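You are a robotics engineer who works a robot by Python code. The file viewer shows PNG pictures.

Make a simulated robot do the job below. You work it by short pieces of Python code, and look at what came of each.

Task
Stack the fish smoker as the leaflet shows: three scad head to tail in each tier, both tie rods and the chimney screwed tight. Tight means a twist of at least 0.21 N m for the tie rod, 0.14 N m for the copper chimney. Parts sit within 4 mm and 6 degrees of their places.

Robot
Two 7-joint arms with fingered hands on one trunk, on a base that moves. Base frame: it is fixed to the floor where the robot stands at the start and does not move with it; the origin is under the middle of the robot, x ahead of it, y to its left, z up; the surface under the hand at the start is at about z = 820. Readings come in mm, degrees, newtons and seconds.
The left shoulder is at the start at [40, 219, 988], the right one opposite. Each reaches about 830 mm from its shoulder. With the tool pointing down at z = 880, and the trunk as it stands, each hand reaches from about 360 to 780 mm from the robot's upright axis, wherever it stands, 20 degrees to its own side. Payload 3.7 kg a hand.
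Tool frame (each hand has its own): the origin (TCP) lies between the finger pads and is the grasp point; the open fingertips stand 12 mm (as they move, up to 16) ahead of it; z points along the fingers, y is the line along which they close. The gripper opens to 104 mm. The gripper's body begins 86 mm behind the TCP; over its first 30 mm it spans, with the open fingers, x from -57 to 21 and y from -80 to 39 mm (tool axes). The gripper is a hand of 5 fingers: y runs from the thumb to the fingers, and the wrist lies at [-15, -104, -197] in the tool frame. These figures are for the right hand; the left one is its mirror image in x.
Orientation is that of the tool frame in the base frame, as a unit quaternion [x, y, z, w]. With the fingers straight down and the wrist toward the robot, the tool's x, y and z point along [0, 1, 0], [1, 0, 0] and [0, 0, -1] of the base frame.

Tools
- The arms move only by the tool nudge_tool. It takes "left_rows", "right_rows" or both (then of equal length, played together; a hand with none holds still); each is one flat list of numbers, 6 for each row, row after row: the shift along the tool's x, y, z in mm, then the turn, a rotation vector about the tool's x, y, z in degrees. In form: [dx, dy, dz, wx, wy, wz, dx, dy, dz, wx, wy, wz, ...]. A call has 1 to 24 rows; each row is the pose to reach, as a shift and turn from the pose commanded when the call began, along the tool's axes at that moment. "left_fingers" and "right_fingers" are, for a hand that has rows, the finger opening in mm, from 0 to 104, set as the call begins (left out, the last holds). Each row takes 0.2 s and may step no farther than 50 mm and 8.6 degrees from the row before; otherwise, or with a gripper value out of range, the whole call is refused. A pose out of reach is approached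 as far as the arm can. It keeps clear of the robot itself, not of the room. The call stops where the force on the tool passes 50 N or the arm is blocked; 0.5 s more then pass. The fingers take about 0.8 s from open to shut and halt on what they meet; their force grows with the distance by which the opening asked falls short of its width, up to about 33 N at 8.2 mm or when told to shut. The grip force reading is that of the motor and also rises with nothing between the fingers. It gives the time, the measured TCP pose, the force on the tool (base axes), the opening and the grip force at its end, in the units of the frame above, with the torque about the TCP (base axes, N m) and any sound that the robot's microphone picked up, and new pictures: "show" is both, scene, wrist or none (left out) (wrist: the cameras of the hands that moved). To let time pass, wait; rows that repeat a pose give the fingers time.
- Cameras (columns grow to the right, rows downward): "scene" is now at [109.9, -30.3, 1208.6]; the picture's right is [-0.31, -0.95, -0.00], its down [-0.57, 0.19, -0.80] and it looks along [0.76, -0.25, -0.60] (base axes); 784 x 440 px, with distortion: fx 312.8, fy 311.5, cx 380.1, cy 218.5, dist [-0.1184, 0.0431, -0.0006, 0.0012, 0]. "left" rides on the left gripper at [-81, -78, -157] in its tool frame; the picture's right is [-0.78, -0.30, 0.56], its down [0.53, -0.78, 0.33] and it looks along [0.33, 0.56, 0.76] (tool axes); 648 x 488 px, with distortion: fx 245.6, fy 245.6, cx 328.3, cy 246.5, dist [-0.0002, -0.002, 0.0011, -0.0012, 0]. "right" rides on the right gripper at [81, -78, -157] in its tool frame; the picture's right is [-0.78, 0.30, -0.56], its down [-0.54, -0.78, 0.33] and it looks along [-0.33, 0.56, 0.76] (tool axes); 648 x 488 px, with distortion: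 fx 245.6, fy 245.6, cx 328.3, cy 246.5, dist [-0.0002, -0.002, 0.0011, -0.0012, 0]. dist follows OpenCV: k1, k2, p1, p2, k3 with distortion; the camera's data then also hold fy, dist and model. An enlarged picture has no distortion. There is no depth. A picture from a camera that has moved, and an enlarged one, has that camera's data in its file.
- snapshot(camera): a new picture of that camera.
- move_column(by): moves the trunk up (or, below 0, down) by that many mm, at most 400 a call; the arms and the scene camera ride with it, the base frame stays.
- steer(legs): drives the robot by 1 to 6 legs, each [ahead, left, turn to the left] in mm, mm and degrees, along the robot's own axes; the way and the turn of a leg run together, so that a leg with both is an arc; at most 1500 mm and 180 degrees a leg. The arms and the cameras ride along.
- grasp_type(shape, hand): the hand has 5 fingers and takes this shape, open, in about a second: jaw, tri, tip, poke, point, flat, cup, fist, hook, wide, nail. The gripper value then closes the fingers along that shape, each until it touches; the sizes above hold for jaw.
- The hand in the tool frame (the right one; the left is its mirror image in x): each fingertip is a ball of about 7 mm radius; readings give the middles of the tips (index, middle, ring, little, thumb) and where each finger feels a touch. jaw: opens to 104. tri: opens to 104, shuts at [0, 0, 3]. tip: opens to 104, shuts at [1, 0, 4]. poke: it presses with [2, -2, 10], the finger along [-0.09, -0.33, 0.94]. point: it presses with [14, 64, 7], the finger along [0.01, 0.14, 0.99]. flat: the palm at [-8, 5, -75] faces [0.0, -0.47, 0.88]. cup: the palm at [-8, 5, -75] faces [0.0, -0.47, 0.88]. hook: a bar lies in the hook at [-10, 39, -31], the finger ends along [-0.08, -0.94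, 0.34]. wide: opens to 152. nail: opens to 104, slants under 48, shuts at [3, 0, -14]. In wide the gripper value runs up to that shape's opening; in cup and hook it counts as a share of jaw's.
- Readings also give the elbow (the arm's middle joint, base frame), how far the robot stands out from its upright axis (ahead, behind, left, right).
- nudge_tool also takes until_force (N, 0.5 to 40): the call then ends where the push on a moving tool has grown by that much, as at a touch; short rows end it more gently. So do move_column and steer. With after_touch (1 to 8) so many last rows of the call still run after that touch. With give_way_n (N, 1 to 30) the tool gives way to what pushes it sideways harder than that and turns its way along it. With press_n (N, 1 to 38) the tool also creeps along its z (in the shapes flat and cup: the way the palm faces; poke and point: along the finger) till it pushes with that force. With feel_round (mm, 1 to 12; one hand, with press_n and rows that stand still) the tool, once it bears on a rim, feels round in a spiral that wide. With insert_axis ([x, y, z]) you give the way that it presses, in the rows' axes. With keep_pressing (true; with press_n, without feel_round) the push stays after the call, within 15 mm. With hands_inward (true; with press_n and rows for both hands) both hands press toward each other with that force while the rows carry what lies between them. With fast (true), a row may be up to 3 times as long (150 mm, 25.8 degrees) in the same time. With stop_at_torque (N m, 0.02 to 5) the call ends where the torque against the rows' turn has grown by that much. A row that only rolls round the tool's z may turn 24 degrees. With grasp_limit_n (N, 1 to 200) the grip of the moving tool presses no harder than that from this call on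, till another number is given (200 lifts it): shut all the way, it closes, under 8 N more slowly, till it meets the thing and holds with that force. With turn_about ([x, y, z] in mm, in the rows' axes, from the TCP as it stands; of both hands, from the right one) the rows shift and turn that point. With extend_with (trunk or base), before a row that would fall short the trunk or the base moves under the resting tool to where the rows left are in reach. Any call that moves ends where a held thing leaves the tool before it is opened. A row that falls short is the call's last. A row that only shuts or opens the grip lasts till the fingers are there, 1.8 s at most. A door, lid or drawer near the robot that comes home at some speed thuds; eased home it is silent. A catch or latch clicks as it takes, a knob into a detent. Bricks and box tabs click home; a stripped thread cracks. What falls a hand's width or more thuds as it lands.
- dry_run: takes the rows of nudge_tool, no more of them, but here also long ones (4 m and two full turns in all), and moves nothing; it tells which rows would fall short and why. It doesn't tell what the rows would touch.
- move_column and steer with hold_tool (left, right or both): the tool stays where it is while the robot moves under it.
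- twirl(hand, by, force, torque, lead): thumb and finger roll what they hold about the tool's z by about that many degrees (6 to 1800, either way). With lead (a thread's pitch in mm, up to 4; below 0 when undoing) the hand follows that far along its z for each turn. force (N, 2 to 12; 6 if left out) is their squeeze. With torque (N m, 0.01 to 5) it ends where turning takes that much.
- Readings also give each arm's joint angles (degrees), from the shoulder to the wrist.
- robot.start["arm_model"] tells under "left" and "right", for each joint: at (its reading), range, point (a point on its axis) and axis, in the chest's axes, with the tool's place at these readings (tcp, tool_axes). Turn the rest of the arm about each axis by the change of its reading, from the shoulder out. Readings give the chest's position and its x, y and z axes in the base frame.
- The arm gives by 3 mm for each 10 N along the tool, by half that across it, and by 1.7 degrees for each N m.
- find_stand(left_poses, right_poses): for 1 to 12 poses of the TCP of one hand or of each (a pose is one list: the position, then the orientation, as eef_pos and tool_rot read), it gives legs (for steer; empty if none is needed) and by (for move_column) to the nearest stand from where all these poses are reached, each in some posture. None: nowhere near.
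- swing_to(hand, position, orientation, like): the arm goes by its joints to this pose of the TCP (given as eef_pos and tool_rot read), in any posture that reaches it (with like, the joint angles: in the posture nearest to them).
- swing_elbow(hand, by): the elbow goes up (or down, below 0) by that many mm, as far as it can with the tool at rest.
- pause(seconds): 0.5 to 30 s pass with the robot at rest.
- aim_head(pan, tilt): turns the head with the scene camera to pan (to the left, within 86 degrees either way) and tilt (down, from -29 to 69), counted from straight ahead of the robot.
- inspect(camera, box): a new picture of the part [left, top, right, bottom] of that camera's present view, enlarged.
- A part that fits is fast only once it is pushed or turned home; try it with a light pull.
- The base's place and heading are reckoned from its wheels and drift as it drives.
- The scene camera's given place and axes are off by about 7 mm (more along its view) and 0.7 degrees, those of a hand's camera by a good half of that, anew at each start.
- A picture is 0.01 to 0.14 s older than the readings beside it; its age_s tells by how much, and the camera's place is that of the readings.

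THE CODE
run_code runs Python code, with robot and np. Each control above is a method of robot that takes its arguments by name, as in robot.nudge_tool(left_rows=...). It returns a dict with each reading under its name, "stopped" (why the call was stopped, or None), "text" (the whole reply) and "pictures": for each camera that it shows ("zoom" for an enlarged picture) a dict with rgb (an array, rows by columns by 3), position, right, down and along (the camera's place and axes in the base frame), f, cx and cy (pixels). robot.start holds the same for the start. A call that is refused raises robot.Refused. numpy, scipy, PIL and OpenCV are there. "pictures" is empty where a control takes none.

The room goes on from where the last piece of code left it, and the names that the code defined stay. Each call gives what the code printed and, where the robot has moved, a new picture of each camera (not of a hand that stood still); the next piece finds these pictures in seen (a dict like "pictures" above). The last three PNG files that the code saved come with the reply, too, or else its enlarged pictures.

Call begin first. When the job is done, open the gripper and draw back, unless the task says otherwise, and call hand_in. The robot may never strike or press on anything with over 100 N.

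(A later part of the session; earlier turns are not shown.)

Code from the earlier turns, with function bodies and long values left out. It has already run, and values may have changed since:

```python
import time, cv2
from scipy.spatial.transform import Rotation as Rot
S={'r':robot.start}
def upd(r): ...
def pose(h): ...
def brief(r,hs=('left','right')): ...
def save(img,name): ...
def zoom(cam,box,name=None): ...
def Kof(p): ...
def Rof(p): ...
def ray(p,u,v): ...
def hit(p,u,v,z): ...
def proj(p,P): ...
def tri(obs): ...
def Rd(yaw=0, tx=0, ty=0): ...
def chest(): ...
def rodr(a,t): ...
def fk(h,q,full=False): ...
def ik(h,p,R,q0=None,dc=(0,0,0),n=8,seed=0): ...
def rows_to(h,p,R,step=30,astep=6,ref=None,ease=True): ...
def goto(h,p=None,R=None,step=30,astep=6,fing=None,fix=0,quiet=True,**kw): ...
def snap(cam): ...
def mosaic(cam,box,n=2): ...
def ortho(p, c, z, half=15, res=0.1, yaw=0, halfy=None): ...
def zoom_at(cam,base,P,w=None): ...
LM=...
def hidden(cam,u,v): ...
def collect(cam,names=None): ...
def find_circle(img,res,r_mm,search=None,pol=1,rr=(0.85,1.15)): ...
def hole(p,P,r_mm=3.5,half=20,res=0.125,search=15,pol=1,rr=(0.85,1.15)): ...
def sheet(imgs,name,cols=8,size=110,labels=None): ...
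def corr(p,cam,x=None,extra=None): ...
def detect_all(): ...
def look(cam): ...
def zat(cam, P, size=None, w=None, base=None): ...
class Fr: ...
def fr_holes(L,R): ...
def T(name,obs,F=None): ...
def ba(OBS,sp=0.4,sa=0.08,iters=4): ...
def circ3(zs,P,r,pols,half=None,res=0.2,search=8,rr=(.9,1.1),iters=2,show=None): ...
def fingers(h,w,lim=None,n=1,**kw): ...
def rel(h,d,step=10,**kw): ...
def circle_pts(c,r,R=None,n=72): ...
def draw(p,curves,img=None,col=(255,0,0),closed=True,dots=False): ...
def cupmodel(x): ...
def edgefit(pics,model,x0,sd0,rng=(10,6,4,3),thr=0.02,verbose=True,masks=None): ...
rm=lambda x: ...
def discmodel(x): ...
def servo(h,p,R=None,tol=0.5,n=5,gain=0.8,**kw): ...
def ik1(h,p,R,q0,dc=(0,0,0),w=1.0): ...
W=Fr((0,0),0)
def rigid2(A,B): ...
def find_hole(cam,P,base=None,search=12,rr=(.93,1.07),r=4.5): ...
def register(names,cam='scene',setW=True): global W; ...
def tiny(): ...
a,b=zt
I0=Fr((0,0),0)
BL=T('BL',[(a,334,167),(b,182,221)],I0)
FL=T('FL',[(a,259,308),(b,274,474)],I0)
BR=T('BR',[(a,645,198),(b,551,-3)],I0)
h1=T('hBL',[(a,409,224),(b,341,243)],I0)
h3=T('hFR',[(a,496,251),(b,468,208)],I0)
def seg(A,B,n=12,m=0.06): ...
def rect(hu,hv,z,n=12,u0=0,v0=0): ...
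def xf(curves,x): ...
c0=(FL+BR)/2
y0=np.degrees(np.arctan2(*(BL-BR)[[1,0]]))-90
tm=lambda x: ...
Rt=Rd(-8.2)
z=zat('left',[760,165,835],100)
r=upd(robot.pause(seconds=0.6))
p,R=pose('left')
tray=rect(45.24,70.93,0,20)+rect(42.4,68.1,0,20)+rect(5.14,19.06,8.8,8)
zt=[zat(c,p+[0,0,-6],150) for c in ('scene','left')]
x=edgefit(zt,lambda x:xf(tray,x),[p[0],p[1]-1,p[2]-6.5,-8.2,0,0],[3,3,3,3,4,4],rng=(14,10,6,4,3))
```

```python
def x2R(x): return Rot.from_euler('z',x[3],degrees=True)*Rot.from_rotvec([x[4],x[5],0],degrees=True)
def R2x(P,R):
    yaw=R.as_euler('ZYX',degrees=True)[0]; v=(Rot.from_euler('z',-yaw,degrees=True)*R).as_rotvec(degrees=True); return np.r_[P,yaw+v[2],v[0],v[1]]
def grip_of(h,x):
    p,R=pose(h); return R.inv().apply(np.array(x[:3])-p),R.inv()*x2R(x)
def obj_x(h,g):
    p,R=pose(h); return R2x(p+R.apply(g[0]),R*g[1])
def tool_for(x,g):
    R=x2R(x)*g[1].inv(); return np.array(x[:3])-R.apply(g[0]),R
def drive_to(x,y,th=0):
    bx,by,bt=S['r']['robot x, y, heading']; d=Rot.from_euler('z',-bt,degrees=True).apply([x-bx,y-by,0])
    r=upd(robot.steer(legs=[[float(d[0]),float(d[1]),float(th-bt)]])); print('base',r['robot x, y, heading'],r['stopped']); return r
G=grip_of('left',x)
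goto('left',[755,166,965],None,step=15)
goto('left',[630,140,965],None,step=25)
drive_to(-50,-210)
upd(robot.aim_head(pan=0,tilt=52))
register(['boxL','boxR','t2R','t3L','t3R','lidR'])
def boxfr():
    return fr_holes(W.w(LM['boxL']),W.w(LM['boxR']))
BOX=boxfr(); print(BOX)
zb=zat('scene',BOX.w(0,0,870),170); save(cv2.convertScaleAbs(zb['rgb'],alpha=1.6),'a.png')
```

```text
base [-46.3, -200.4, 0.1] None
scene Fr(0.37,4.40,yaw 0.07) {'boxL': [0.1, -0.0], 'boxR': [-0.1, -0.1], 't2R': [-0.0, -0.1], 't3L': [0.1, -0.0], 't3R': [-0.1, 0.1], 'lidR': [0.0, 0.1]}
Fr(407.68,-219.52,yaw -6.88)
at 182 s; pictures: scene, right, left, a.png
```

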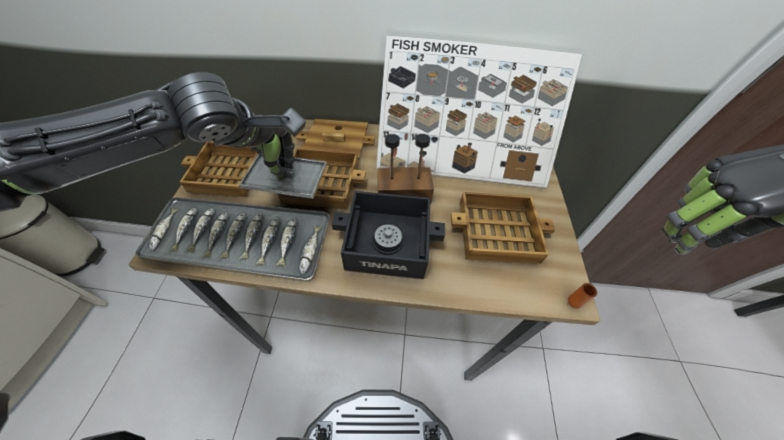

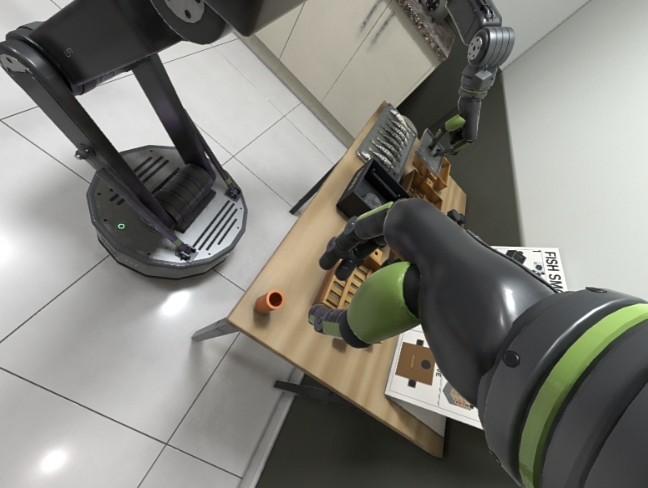

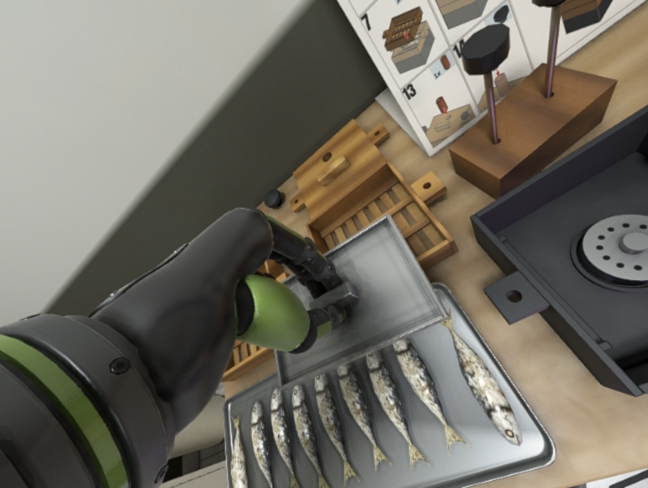

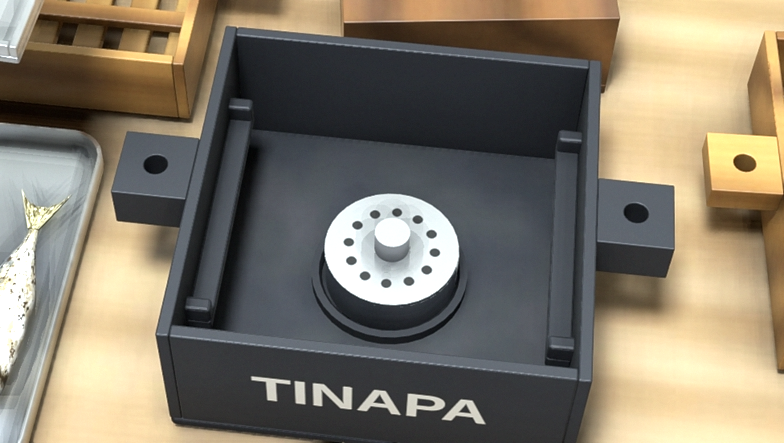

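```python
goto('right',[420,-450,1020],Rd(83))
upd(robot.pause(seconds=0.5))
zs=[zat(c,BOX.w(0,0,875),180) for c in ('scene','right','left')]
def boxm(x):
    cs=rect(x[6],x[7],0,20)+rect(x[6]-x[8],x[7]-x[8],0,20)
    return xf(cs,x)
x=edgefit(zs,boxm,[*BOX.w(0,0,893),BOX.yaw,0,0,75.5,77,4.5],[1,1,2,.5,.01,.01,2,2,1],rng=(8,6,4,3)); print(BOX.l(x[:3])); xb=x
def stopm(x):
    cs=[]
    for su in (1,-1):
        for sv in (1,-1): cs+=rect(x[1],4,x[2],5,su*x[0],sv*x[3])
    for sv in (1,-1): cs+=[seg((-44,sv*x[5],x[4]),(44,sv*x[5],x[4]),20),seg((-44,sv*x[5],x[4]-x[6]),(44,sv*x[5],x[4]-x[6]),20)]
    return [BOX.w(c) for c in cs]
x=edgefit(zs,stopm,[48.5,2.5,875,68,869,64,4],[2,1,2,2,3,2,2],rng=(5,4,3),thr=0.01)
for z,n in zip(zs,'ab'): save(draw(z,boxm(xb)+stopm(x),cv2.convertScaleAbs(z['rgb'],alpha=1.6),closed=False),n+'.png')
```

```text
fit [ 408.15 -219.67  891.09   -6.87    0.      0.     74.75   77.02    4.54] inl 335/480
[  0.48  -0.09 891.09]
fit [ 48.68   2.66 873.67  67.51 866.59  63.12   1.86] inl 217/480
at 185 s; pictures: scene, right, a.png, b.png
```

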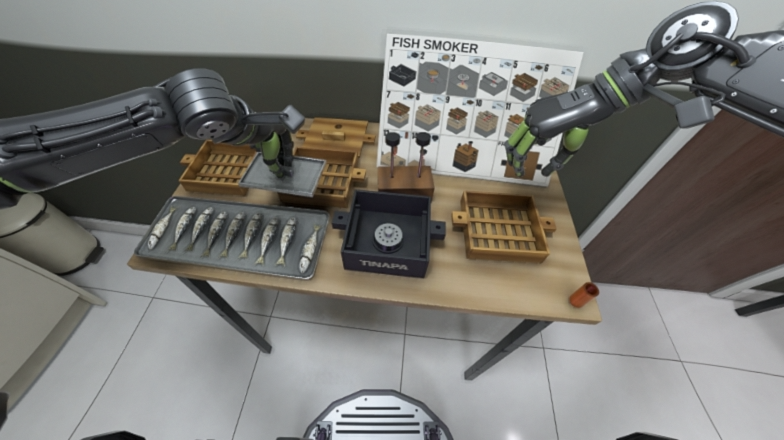

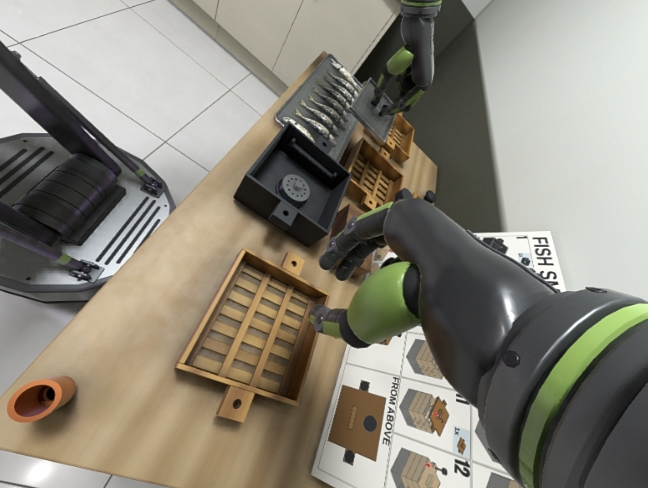

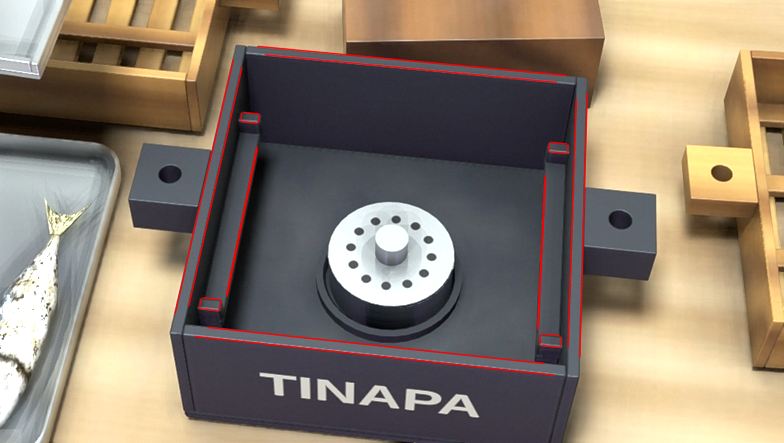

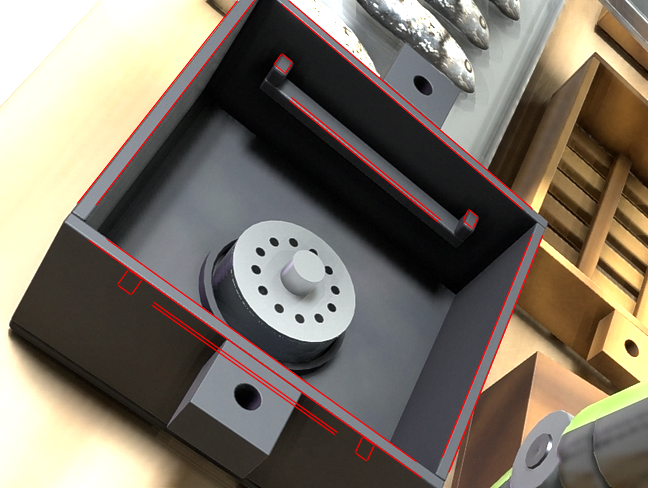

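```python
BOX=Fr((407.9,-219.6),-6.88)
def place_to(h,g,x,**kw):
    p,R=tool_for(x,g); return goto(h,p,R,**kw)
place_to('left',G,[*BOX.w(0,0,950),BOX.yaw,0,0],step=20)
place_to('left',G,[*BOX.w(0,0,908),BOX.yaw,0,0],step=8,until_force=3)
def meas(h,g,curves,size=180,cams=('scene','right','left'),sd=(2,2,2,2,3,3),rng=(10,6,4,3),show=True,thr=0.02):
    x0=obj_x(h,g); zs=[zat(c,x0[:3],size) for c in cams]
    x=edgefit(zs,lambda x:xf(curves,x),x0,sd,rng=rng,thr=thr)
    print(' in box',BOX.l(x[:3]),'dyaw %.2f'%(x[3]-BOX.yaw),'tilt',x[4:6])
    if show:
        ims=[cv2.resize(draw(z,xf(curves,x),closed=False),None,fx=300/z['rgb'].shape[0],fy=300/z['rgb'].shape[0],interpolation=cv2.INTER_AREA) for z in zs]
        save(np.hstack(ims),'a.png')
    return x,zs
x,zs=meas('left',G,tray); G=grip_of('left',x); print(G[0])
for z in zs: 
    xx=edgefit([z],boxm,xb,[1,1,.01,.5,.01,.01,.01,.01,.01],rng=(6,4,3),verbose=False); print(BOX.l(xx[:3]),xx[3])
```

```text
fit [ 408.06 -217.83  909.63   -6.86   -0.98   -0.57] inl 245/576
 in box [ -0.05   1.78 909.63] dyaw 0.02 tilt [-0.98 -0.57]
[-1.87 -3.59  5.87]
[  0.46   0.02 891.09] -6.975779063825828
[ -0.69   1.13 891.09] -6.892924355975971
[  1.17  -0.04 891.09] -6.87227202682633
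at 190 s; pictures: scene, left, a.png
```

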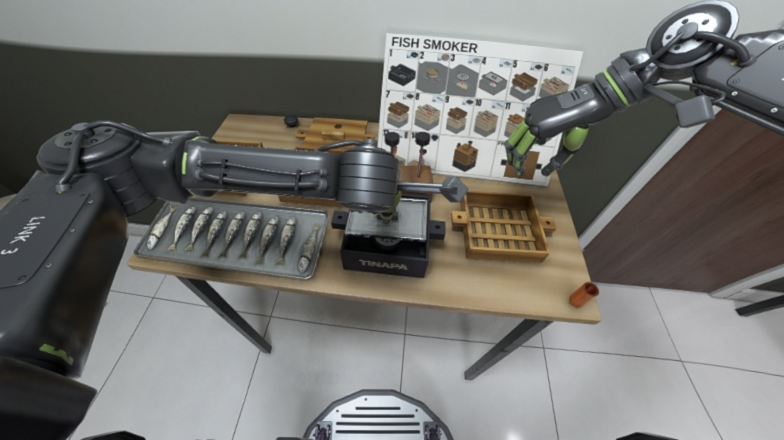

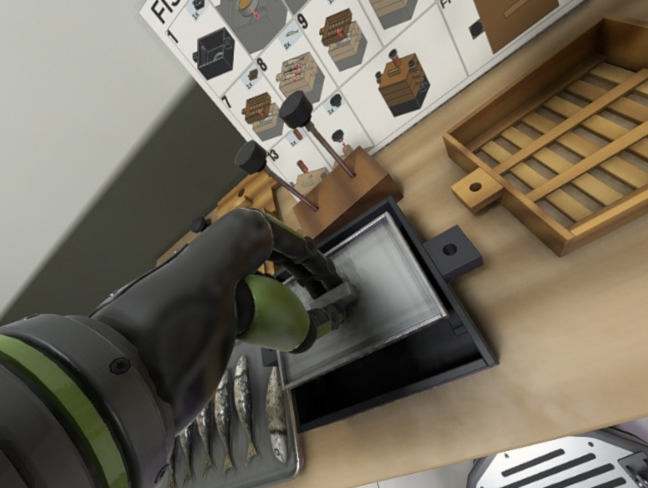

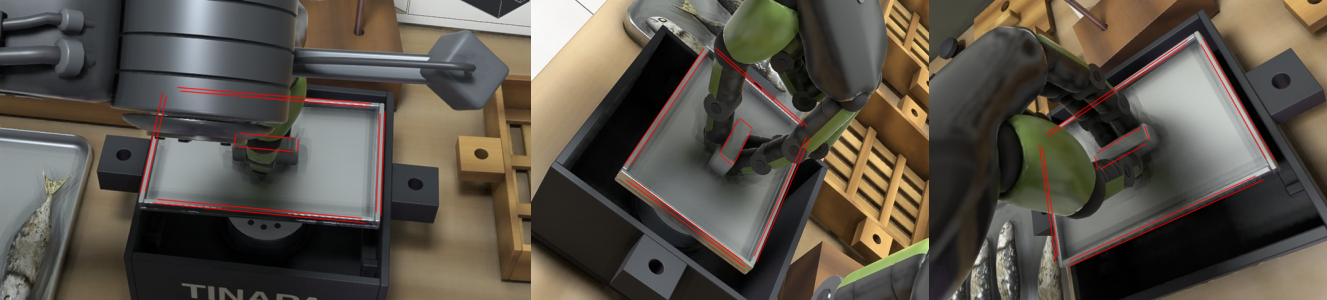

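```python
pt,Rt=tool_for([*BOX.w(0,0.3,903),BOX.yaw,0,0],G)
servo('left',pt,Rt,tol=0.7,n=3,until_force=3)
r=rel('left',[0,0,-17],step=2.5,until_force=2.5,quiet=False)
x,zs=meas('left',G,tray,size=170,sd=(1.5,1.5,1,1,1,1),rng=(6,4,3))
save(zs[2]['rgb'],'b.png');save(zs[0]['rgb'],'c.png')
```

```text
left servo n=2 err [ 0.08 -0.72 -0.57] ang 0.40
left at [ 410.7 -218.3  890.9] err [-0.9  0.2 -0.5] ang 0.27 q [80.5, 18.8, -95.4, 111.3, 39.7, -85.0, 91.0] F [-1.2, -1.6, -1.1]
fit [ 407.49 -219.46  886.16   -6.93    0.94    0.05] inl 250/576
 in box [ -0.43   0.09 886.16] dyaw -0.05 tilt [0.94 0.05]
at 194 s; pictures: scene, left, a.png, b.png, c.png
```

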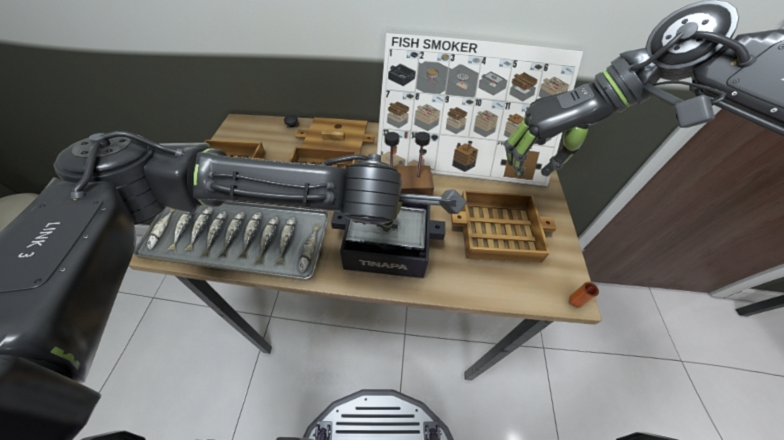

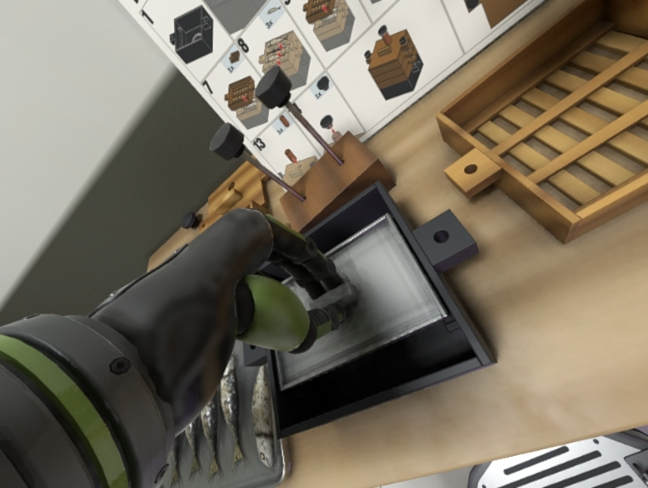

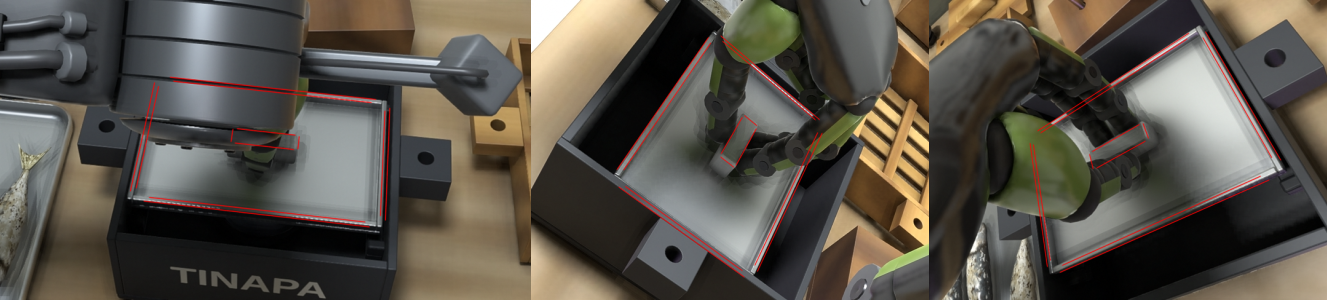

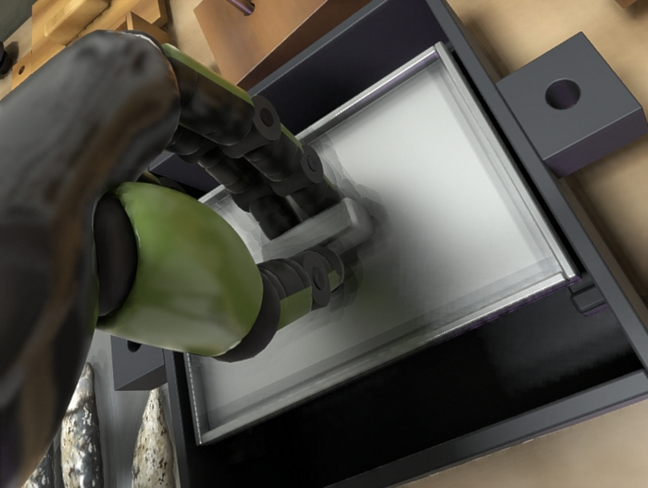

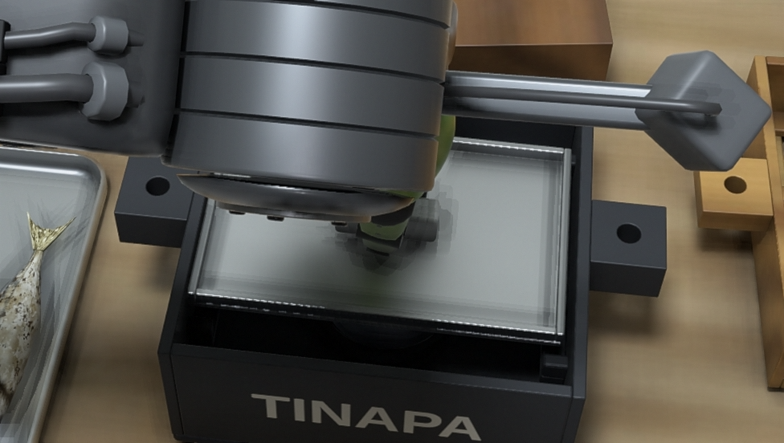

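```python
r=rel('left',[0.3,0,-14],step=1.5,until_force=3,quiet=False); brief(r,['left'])
r=upd(robot.pause(seconds=0.6)); print(r['left_mean force'])
x,zs=meas('left',G,tray,size=170,sd=(1.5,1.5,2,1,2,2),rng=(8,6,4,3))
save(zs[2]['rgb'],'b.png')
```

```text
STOP stopped in row 12 (left hand): the force on the tool changed by as much as was asked; the commanded pose now lies on the row's line, as far along as the tool got
t=196.9 stop=stopped in row 12 (left hand): the force on the tool changed by as much as was asked; the commanded pose now lies on the row's line, as far along as the tool got
 left p=[410.8, -218.7, 881.4] q=[0.739, 0.673, 0.01, 0.009] F=[0.1, -1.1, -0.5] T=[0.01, -0.02, 0.02] w=5.4 gf=14.3
[-0.11, -1.0, 0.32]
fit [ 407.08 -220.63  875.62   -7.1     0.69    0.56] inl 203/576
 in box [ -0.7   -1.12 875.62] dyaw -0.22 tilt [0.69 0.56]
at 198 s; pictures: scene, left, a.png, b.png
```

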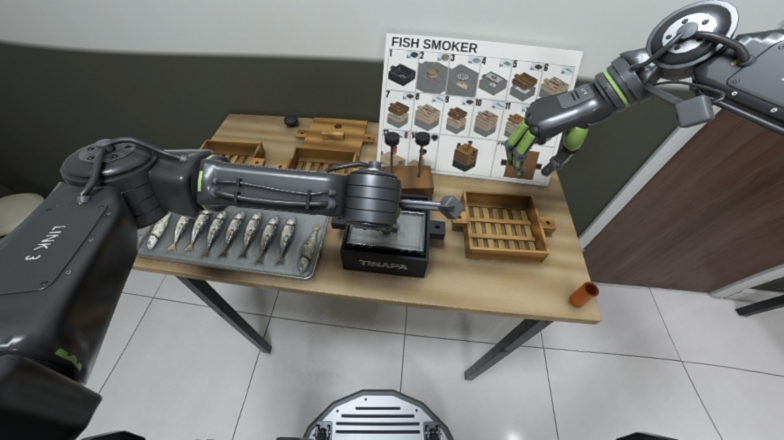

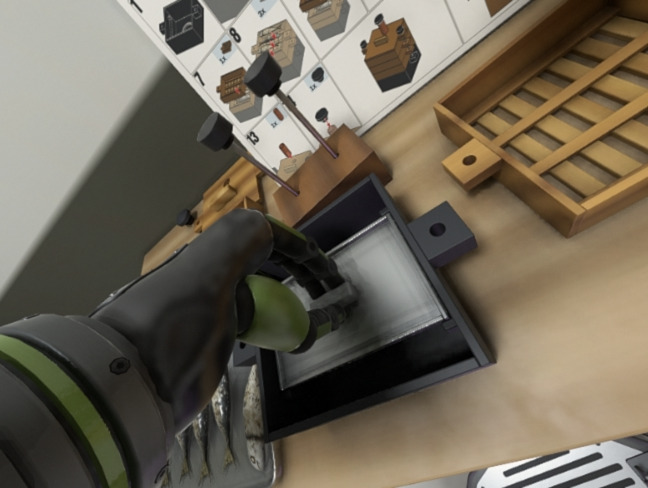

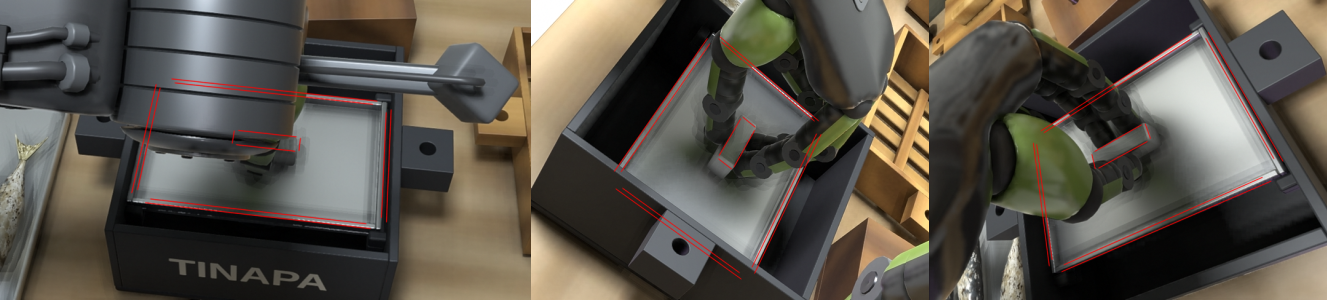

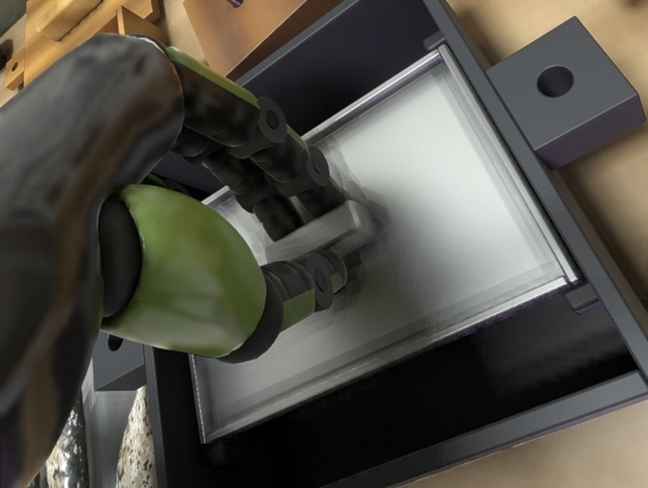

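```python
r=fingers('left',30)
rel('left',[0,0,25],step=5)
rel('left',[0,0,70],step=20)
goto('left',[440,-30,1000],Rd(-20))
upd(robot.pause(seconds=0.5))
zs=[zat(c,BOX.w(0,0,875),170) for c in ('scene','right','left')]
x=edgefit(zs,lambda x:xf(tray,x),[*BOX.w(0,0,875),BOX.yaw,0,0],[2,2,2,1,2,2],rng=(8,6,4,3)); print(BOX.l(x[:3]))
save(zs[0]['rgb'],'a.png')
T3=fr_holes(W.w(LM['t3L']),W.w(LM['t3R']))
goto('right',[470,-500,1000],Rd(70)); upd(robot.pause(seconds=0.5))
z3=[zat(c,T3.w(0,0,845),180) for c in ('scene','right','left')]
save(z3[0]['rgb'],'b.png'); save(z3[1]['rgb'],'c.png')
```

```text
left w 30.2 gf 0.0 F [0.1, -0.2, 0.0] p [410.5, -218.5, 881.2] tips [[-8.2, 22.2, 3.4], [8.7, 22.0, 4.3], [25.2, -6.6, -55.9], [36.9, -8.0, -62.4], [0.0, -24.2, 3.7]] [] None
fit [ 408.32 -218.22  873.39   -6.93    0.57    0.41] inl 377/576
[  0.26   1.42 873.39]
at 207 s; pictures: scene, right, left, a.png, b.png, c.png
```

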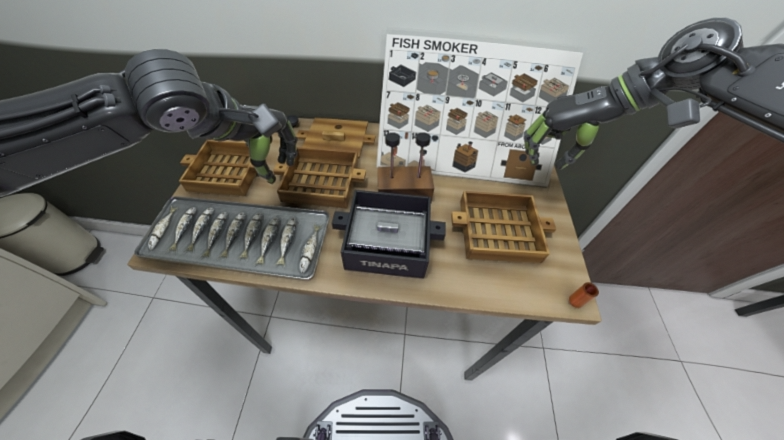

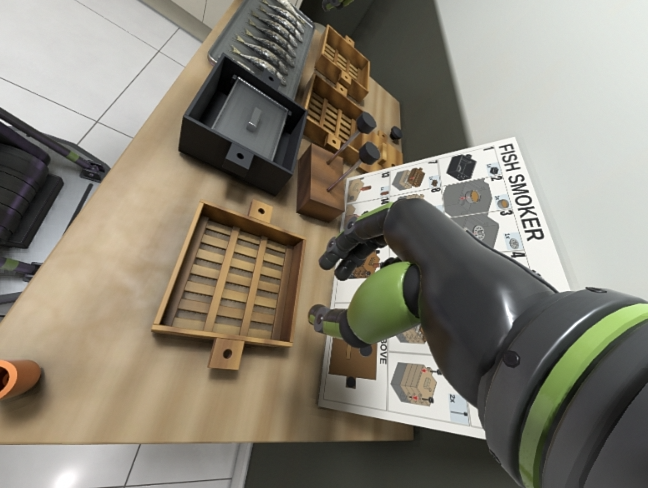

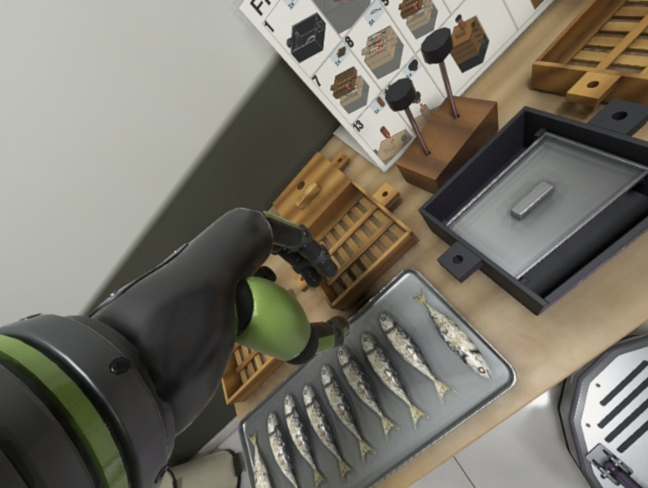

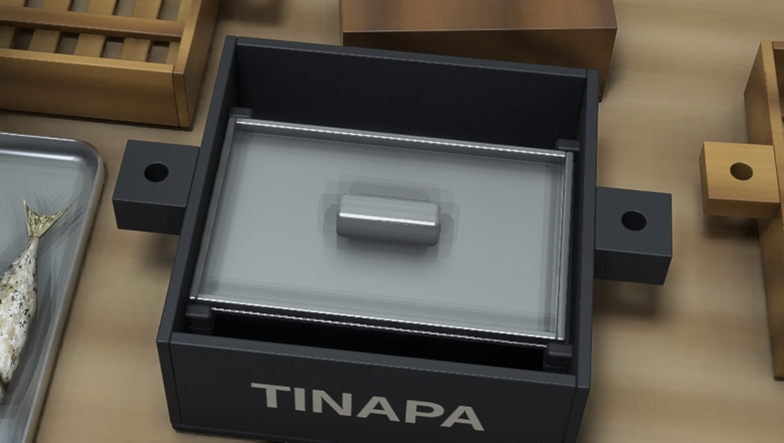

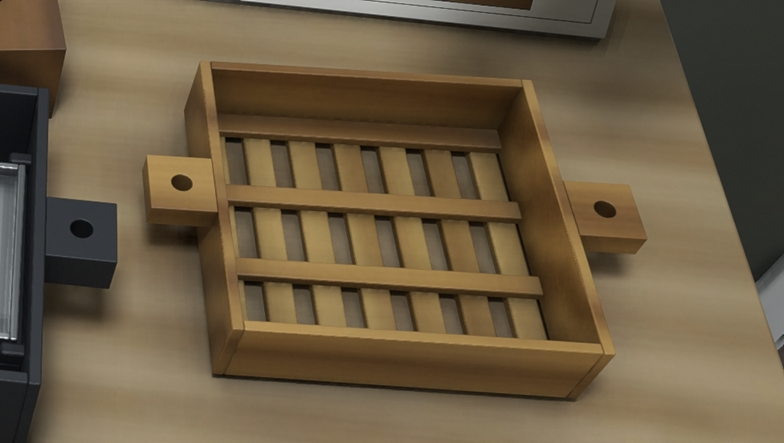

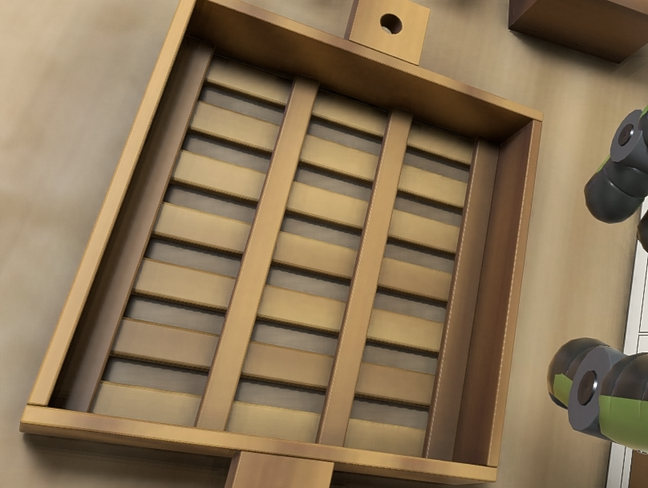

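```python
a,b,c=z3
def TT(n,o): return T(n,o,T3)
TT('rim BL',[(a,202,61),(b,543,111)]); TT('rim FR',[(a,615,356),(b,19,431)]); TT('rim BR',[(a,532,81),(b,495,480)])
print('bottom FL',T3.l(hit(a,212,375,824)),'bottom FR',T3.l(hit(a,573,399,824)))
def railm(x):
    cs=[]
    for s in (1,-1):
        for u in (x[0]-x[1],x[0]+x[1],x[2]): cs.append(seg((s*u,-60,x[3]),(s*u,60,x[3]),20))
    return [T3.w(c) for c in cs]
im=[ortho(z,T3.c,834,85,0.4,T3.yaw)[0] for z in z3[:2]]
for m_ in im:
    for u in range(-80,81,10): cv2.line(m_,(0,int((85-u)/.4)),(12 if u else 30,int((85-u)/.4)),(255,255,255),1)
save(np.hstack(im),'a.png')
z=zat('left',T3.w(0,85,845),70); save(z['rgb'],'b.png')
z=zat('scene',T3.w(-40,85,840),70); save(z['rgb'],'c.png')
```

```text
rim BL [ 74.27  76.75 864.5 ] [1.01, 1.01]
rim FR [-73.03 -78.77 859.29] [0.06, 0.06]
rim BR [ 74.68 -77.02 863.25] [0.88, 0.88]
bottom FL [-73.49  76.61 824.  ] bottom FR [-73.49 -76.64 824.  ]
at 207 s; pictures: a.png, b.png, c.png
```

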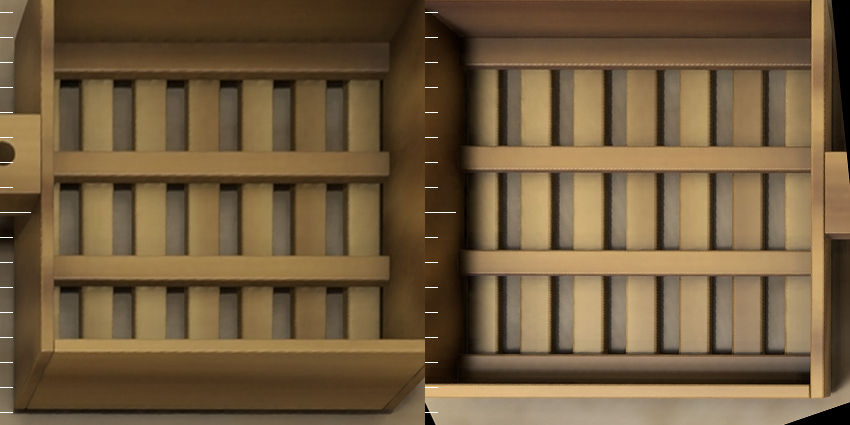

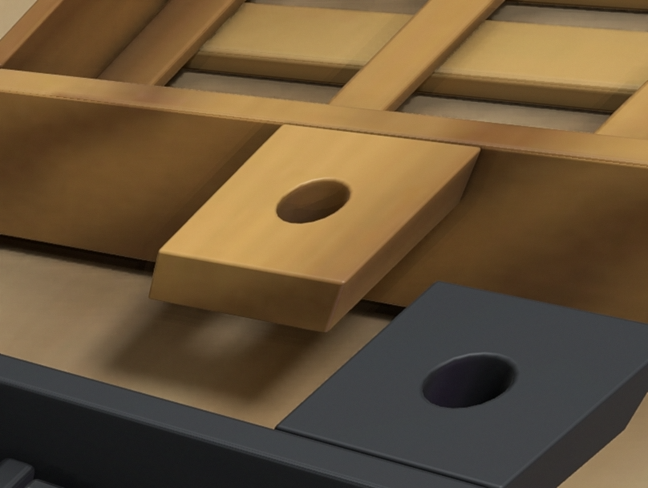

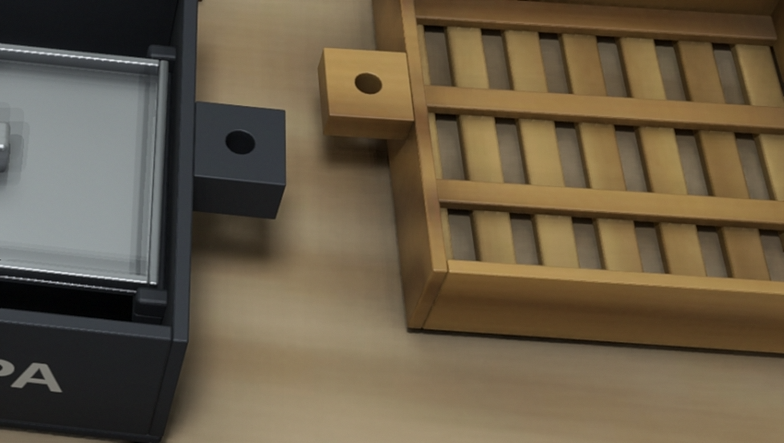

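```python
goto('right',[430,-430,1100],Rd(83))
goto('right',[440,-330,1210],Rd(80))
upd(robot.aim_head(pan=-15,tilt=25))
def ortho_plane(p,O,ex,ey,hx,hy,res):
    # picture right = ex, down = ey
    a=(np.arange(int(2*hx/res))+.5)*res-hx; b=(np.arange(int(2*hy/res))+.5)*res-hy
    B,A=np.meshgrid(b,a,indexing='ij'); P=np.array(O)+A[...,None]*ex+B[...,None]*ey
    X=(P-np.array(p['position']))@Rof(p); U=(p['f']*X[...,0]/X[...,2]+p['cx']).astype(np.float32);V=(p['f']*X[...,1]/X[...,2]+p['cy']).astype(np.float32)
    return cv2.remap(p['rgb'],U,V,cv2.INTER_CUBIC)
def side(h):
    p,R=pose(h); O=p+R.apply([0,0,-35]); z=zat('scene',O,150)
    im=ortho_plane(z,O,-R.apply([0,1,0]),R.apply([0,0,1]),70,55,0.33).copy()
    for y in range(-60,61,10): cv2.line(im,(int((70-y)/.33),0),(int((70-y)/.33),400),(255,0,0) if y==0 else (0,160,255),1)
    for zz in range(-80,21,10): cv2.line(im,(0,int((zz+90)/.33)),(430,int((zz+90)/.33)),(255,0,0) if zz==0 else (0,160,255),1)
    return im
ims=[]
for w in (28,46):
    fingers('right',w); ims.append(side('right'))
upd(robot.grasp_type(shape='tip',hand='right')); fingers('right',28); ims.append(side('right'))
upd(robot.grasp_type(shape='nail',hand='right')); fingers('right',28); ims.append(side('right'))
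save(np.vstack([np.hstack(ims[:2]),np.hstack(ims[2:])]),'a.png')
upd(robot.grasp_type(shape='tri',hand='right')); fingers('right',50)
```

```text
right at [ 442.5 -328.1 1211.5] err [2.5 1.9 1.5] ang 0.27 q [116.6, 38.8, -86.9, 77.8, -51.5, 82.4, 146.5] F [-0.1, 0.3, -0.1]
right w 27.4 gf 0.2 F [0.1, -0.8, -0.9] p [442.1, -328.2, 1211.4] tips [[8.5, 22.6, 3.9], [-8.6, 21.4, 3.5], [-25.3, -6.8, -55.0], [-35.7, -8.2, -62.8], [-0.1, -21.6, 2.4]] [] None
right w 44.2 gf 0.0 F [0.3, -0.5, 0.7] p [441.0, -329.7, 1212.0] tips [[9.3, 30.2, 3.8], [-9.5, 30.3, 3.5], [-25.3, -6.8, -55.0], [-35.7, -8.2, -62.8], [0.2, -31.4, 3.3]] [] None
right w 30.4 gf 0.2 F [-0.4, -1.3, 0.8] p [441.1, -330.1, 1211.9] tips [[0.2, 20.9, 3.3], [-9.2, -3.6, -47.2], [-25.5, -6.9, -55.9], [-36.0, -9.2, -62.1], [0.2, -22.2, 2.1]] [] None
right w 28.9 gf 0.1 F [0.6, -0.8, 0.3] p [441.1, -330.1, 1211.9] tips [[2.4, 20.5, -13.8], [-9.2, -3.6, -47.2], [-25.5, -6.9, -55.9], [-35.6, -8.6, -62.5], [1.7, -22.7, -14.9]] [] None
right w 49.0 gf 0.2 F [0.4, -0.1, -0.1] p [441.1, -330.1, 1211.9] tips [[9.1, 32.4, 3.0], [-9.1, 31.8, 3.8], [-25.6, -7.3, -55.5], [-36.7, -8.7, -62.1], [0.1, -33.4, 3.5]] [] None
at 223 s; pictures: scene, right, a.png
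```

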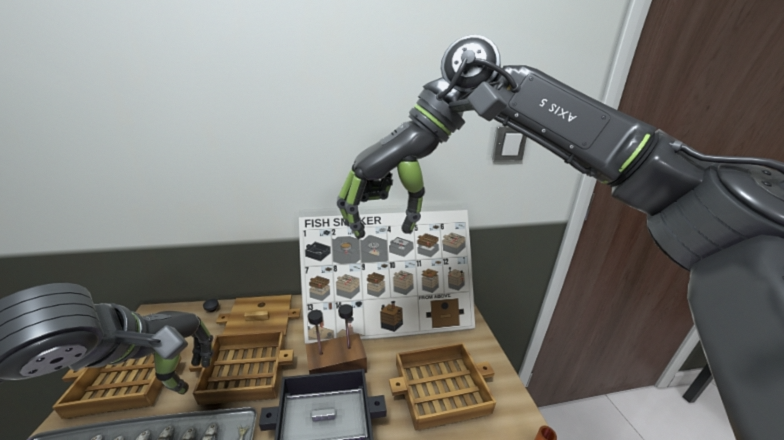

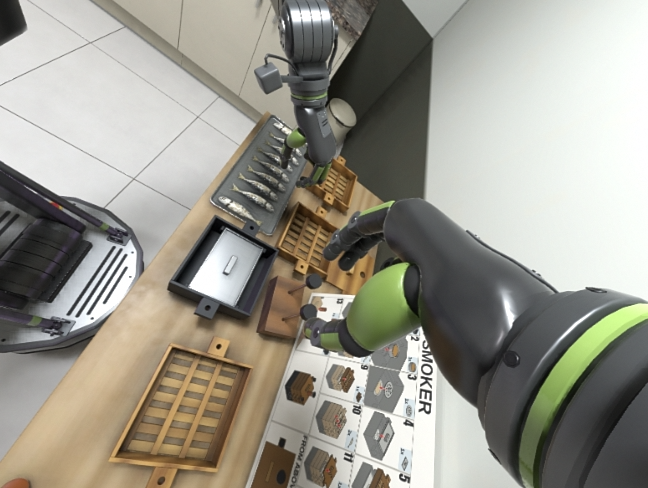

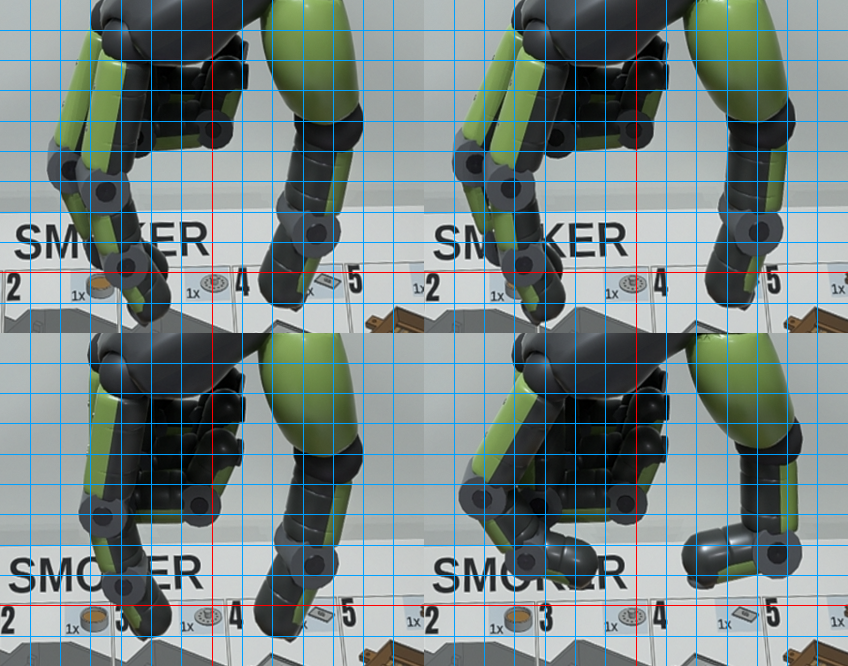

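```python
goto('right',[430,-480,1100],Rd(83))
upd(robot.aim_head(pan=-8,tilt=52))
goto('right',[430,-545,1000],Rd(86))
upd(robot.pause(seconds=0.5))
zr=[zat(c,[555,-235,930],200) for c in ('scene','left')]
for z,n in zip(zr,'ab'): save(z['rgb'],n+'.png')
print(ik1('left',[442,-367,861],Rd(-94),S['r']['left_joint angles']),ik1('left',[420,-130,930],Rd(-97),S['r']['left_joint angles']))
print(ik1('right',[428,-546,861],Rd(86),S['r']['right_joint angles']),ik1('right',[396,-310,930],Rd(83),S['r']['right_joint angles']))
```

```text
right at [ 432.  -481.5 1096.5] err [ 2.  -1.5 -3.5] ang 0.36 q [104.6, 59.8, -87.8, 83.6, -53.7, 84.6, 124.6] F [-0.9, 0.2, 0.0]
right at [ 431.4 -546.8 1002.6] err [ 1.4 -1.8  2.6] ang 0.68 q [92.7, 65.3, -89.8, 78.6, -53.7, 81.6, 106.0] F [-0.3, -0.4, 0.3]
(19, array([ 74.,  -4., -86.,  56.,  98., -56., -43.])) (49, array([ 77.,  37., -80.,  91., 107., -66., -50.]))
(45, array([ 70.,  62., -82.,  75., -59.,  70.,  96.])) (29, array([  94.,   48., -104.,  105.,  -69.,   46.,  143.]))
at 229 s; pictures: scene, right, a.png, b.png
```

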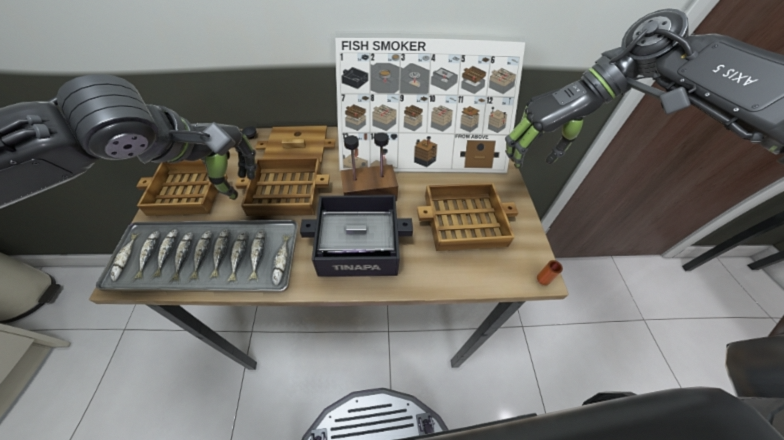

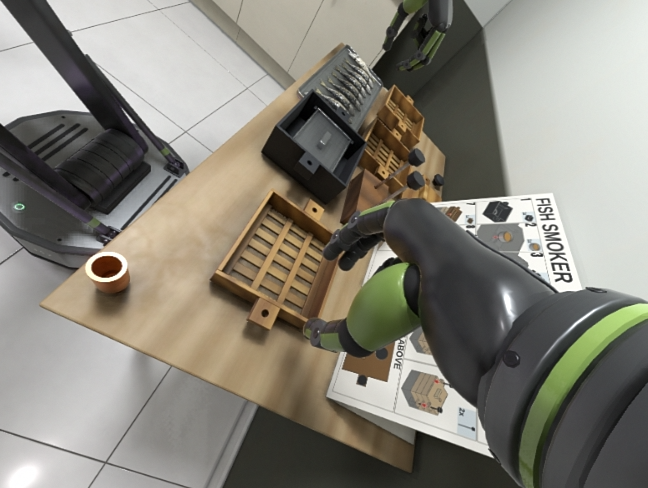

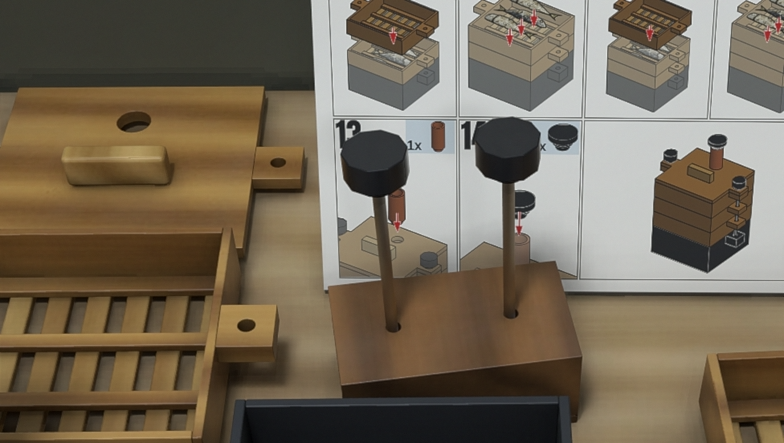

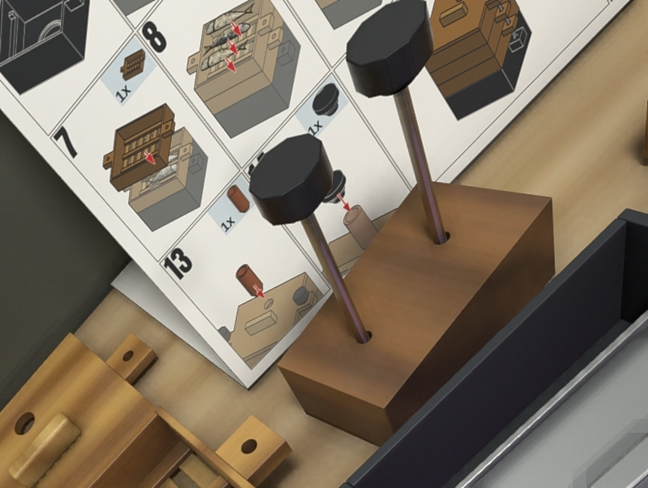

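```python
a,b=zr
K1=T('knob1',[(a,375,152),(b,287,167)],I0);K2=T('knob2',[(a,508,139),(b,387,35)],I0)
H1=T('hole1',[(a,393,327),(b,365,337)],I0);H2=T('hole2',[(a,512,314),(b,442,238)],I0)
ROD_W=[W.l(K1),W.l(K2)]; RH_W=[W.l(H1),W.l(H2)]
fingers('left',50)
goto('left',[430,-60,1000],Rd(-94),quiet=False)
pl=T3.w(0,89.5,950); pr=T3.w(0,-89.5,950); print(T3,pl,pr)
d=robot.dry_run(left_rows=[float(v) for v in np.concatenate(rows_to('left',pl,Rd(T3.yaw-90),step=60))]); print(d['text'])
```

```text
knob1 [ 545.   -227.46  982.85] [0.01, 0.01]
knob2 [ 547.54 -286.62  981.56] [0.17, 0.17]
hole1 [ 542.6  -229.28  876.82] [0.22, 0.22]
hole2 [ 546.06 -289.72  874.46] [0.26, 0.26]
left w 48.3 gf 0.0 F [0.4, 0.2, -0.3] p [441.2, -31.0, 999.1] tips [[-8.3, 31.7, 4.0], [8.6, 31.5, 3.8], [25.2, -6.6, -55.9], [36.9, -8.0, -62.4], [0.2, -32.4, 2.6]] [] None
left at [ 429.2  -59.9 1000.3] err [-0.8  0.1  0.3] ang 0.48 q [82.9, 46.0, -76.1, 91.2, 114.0, -75.0, -51.7] F [-0.5, 0.5, 0.2]
Fr(435.47,-456.10,yaw -4.17) [ 441.98 -366.84  950.  ] [ 428.96 -545.37  950.  ]
every row is in reach
left fingertips at the last pose, as now bent (base frame): [[434.0, -398.0, 946.0], [451.0, -399.0, 946.0], [469.0, -361.0, 1006.0], [481.0, -361.0, 1012.0], [446.0, -334.0, 947.0]]
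at 233 s; pictures: scene, left
```

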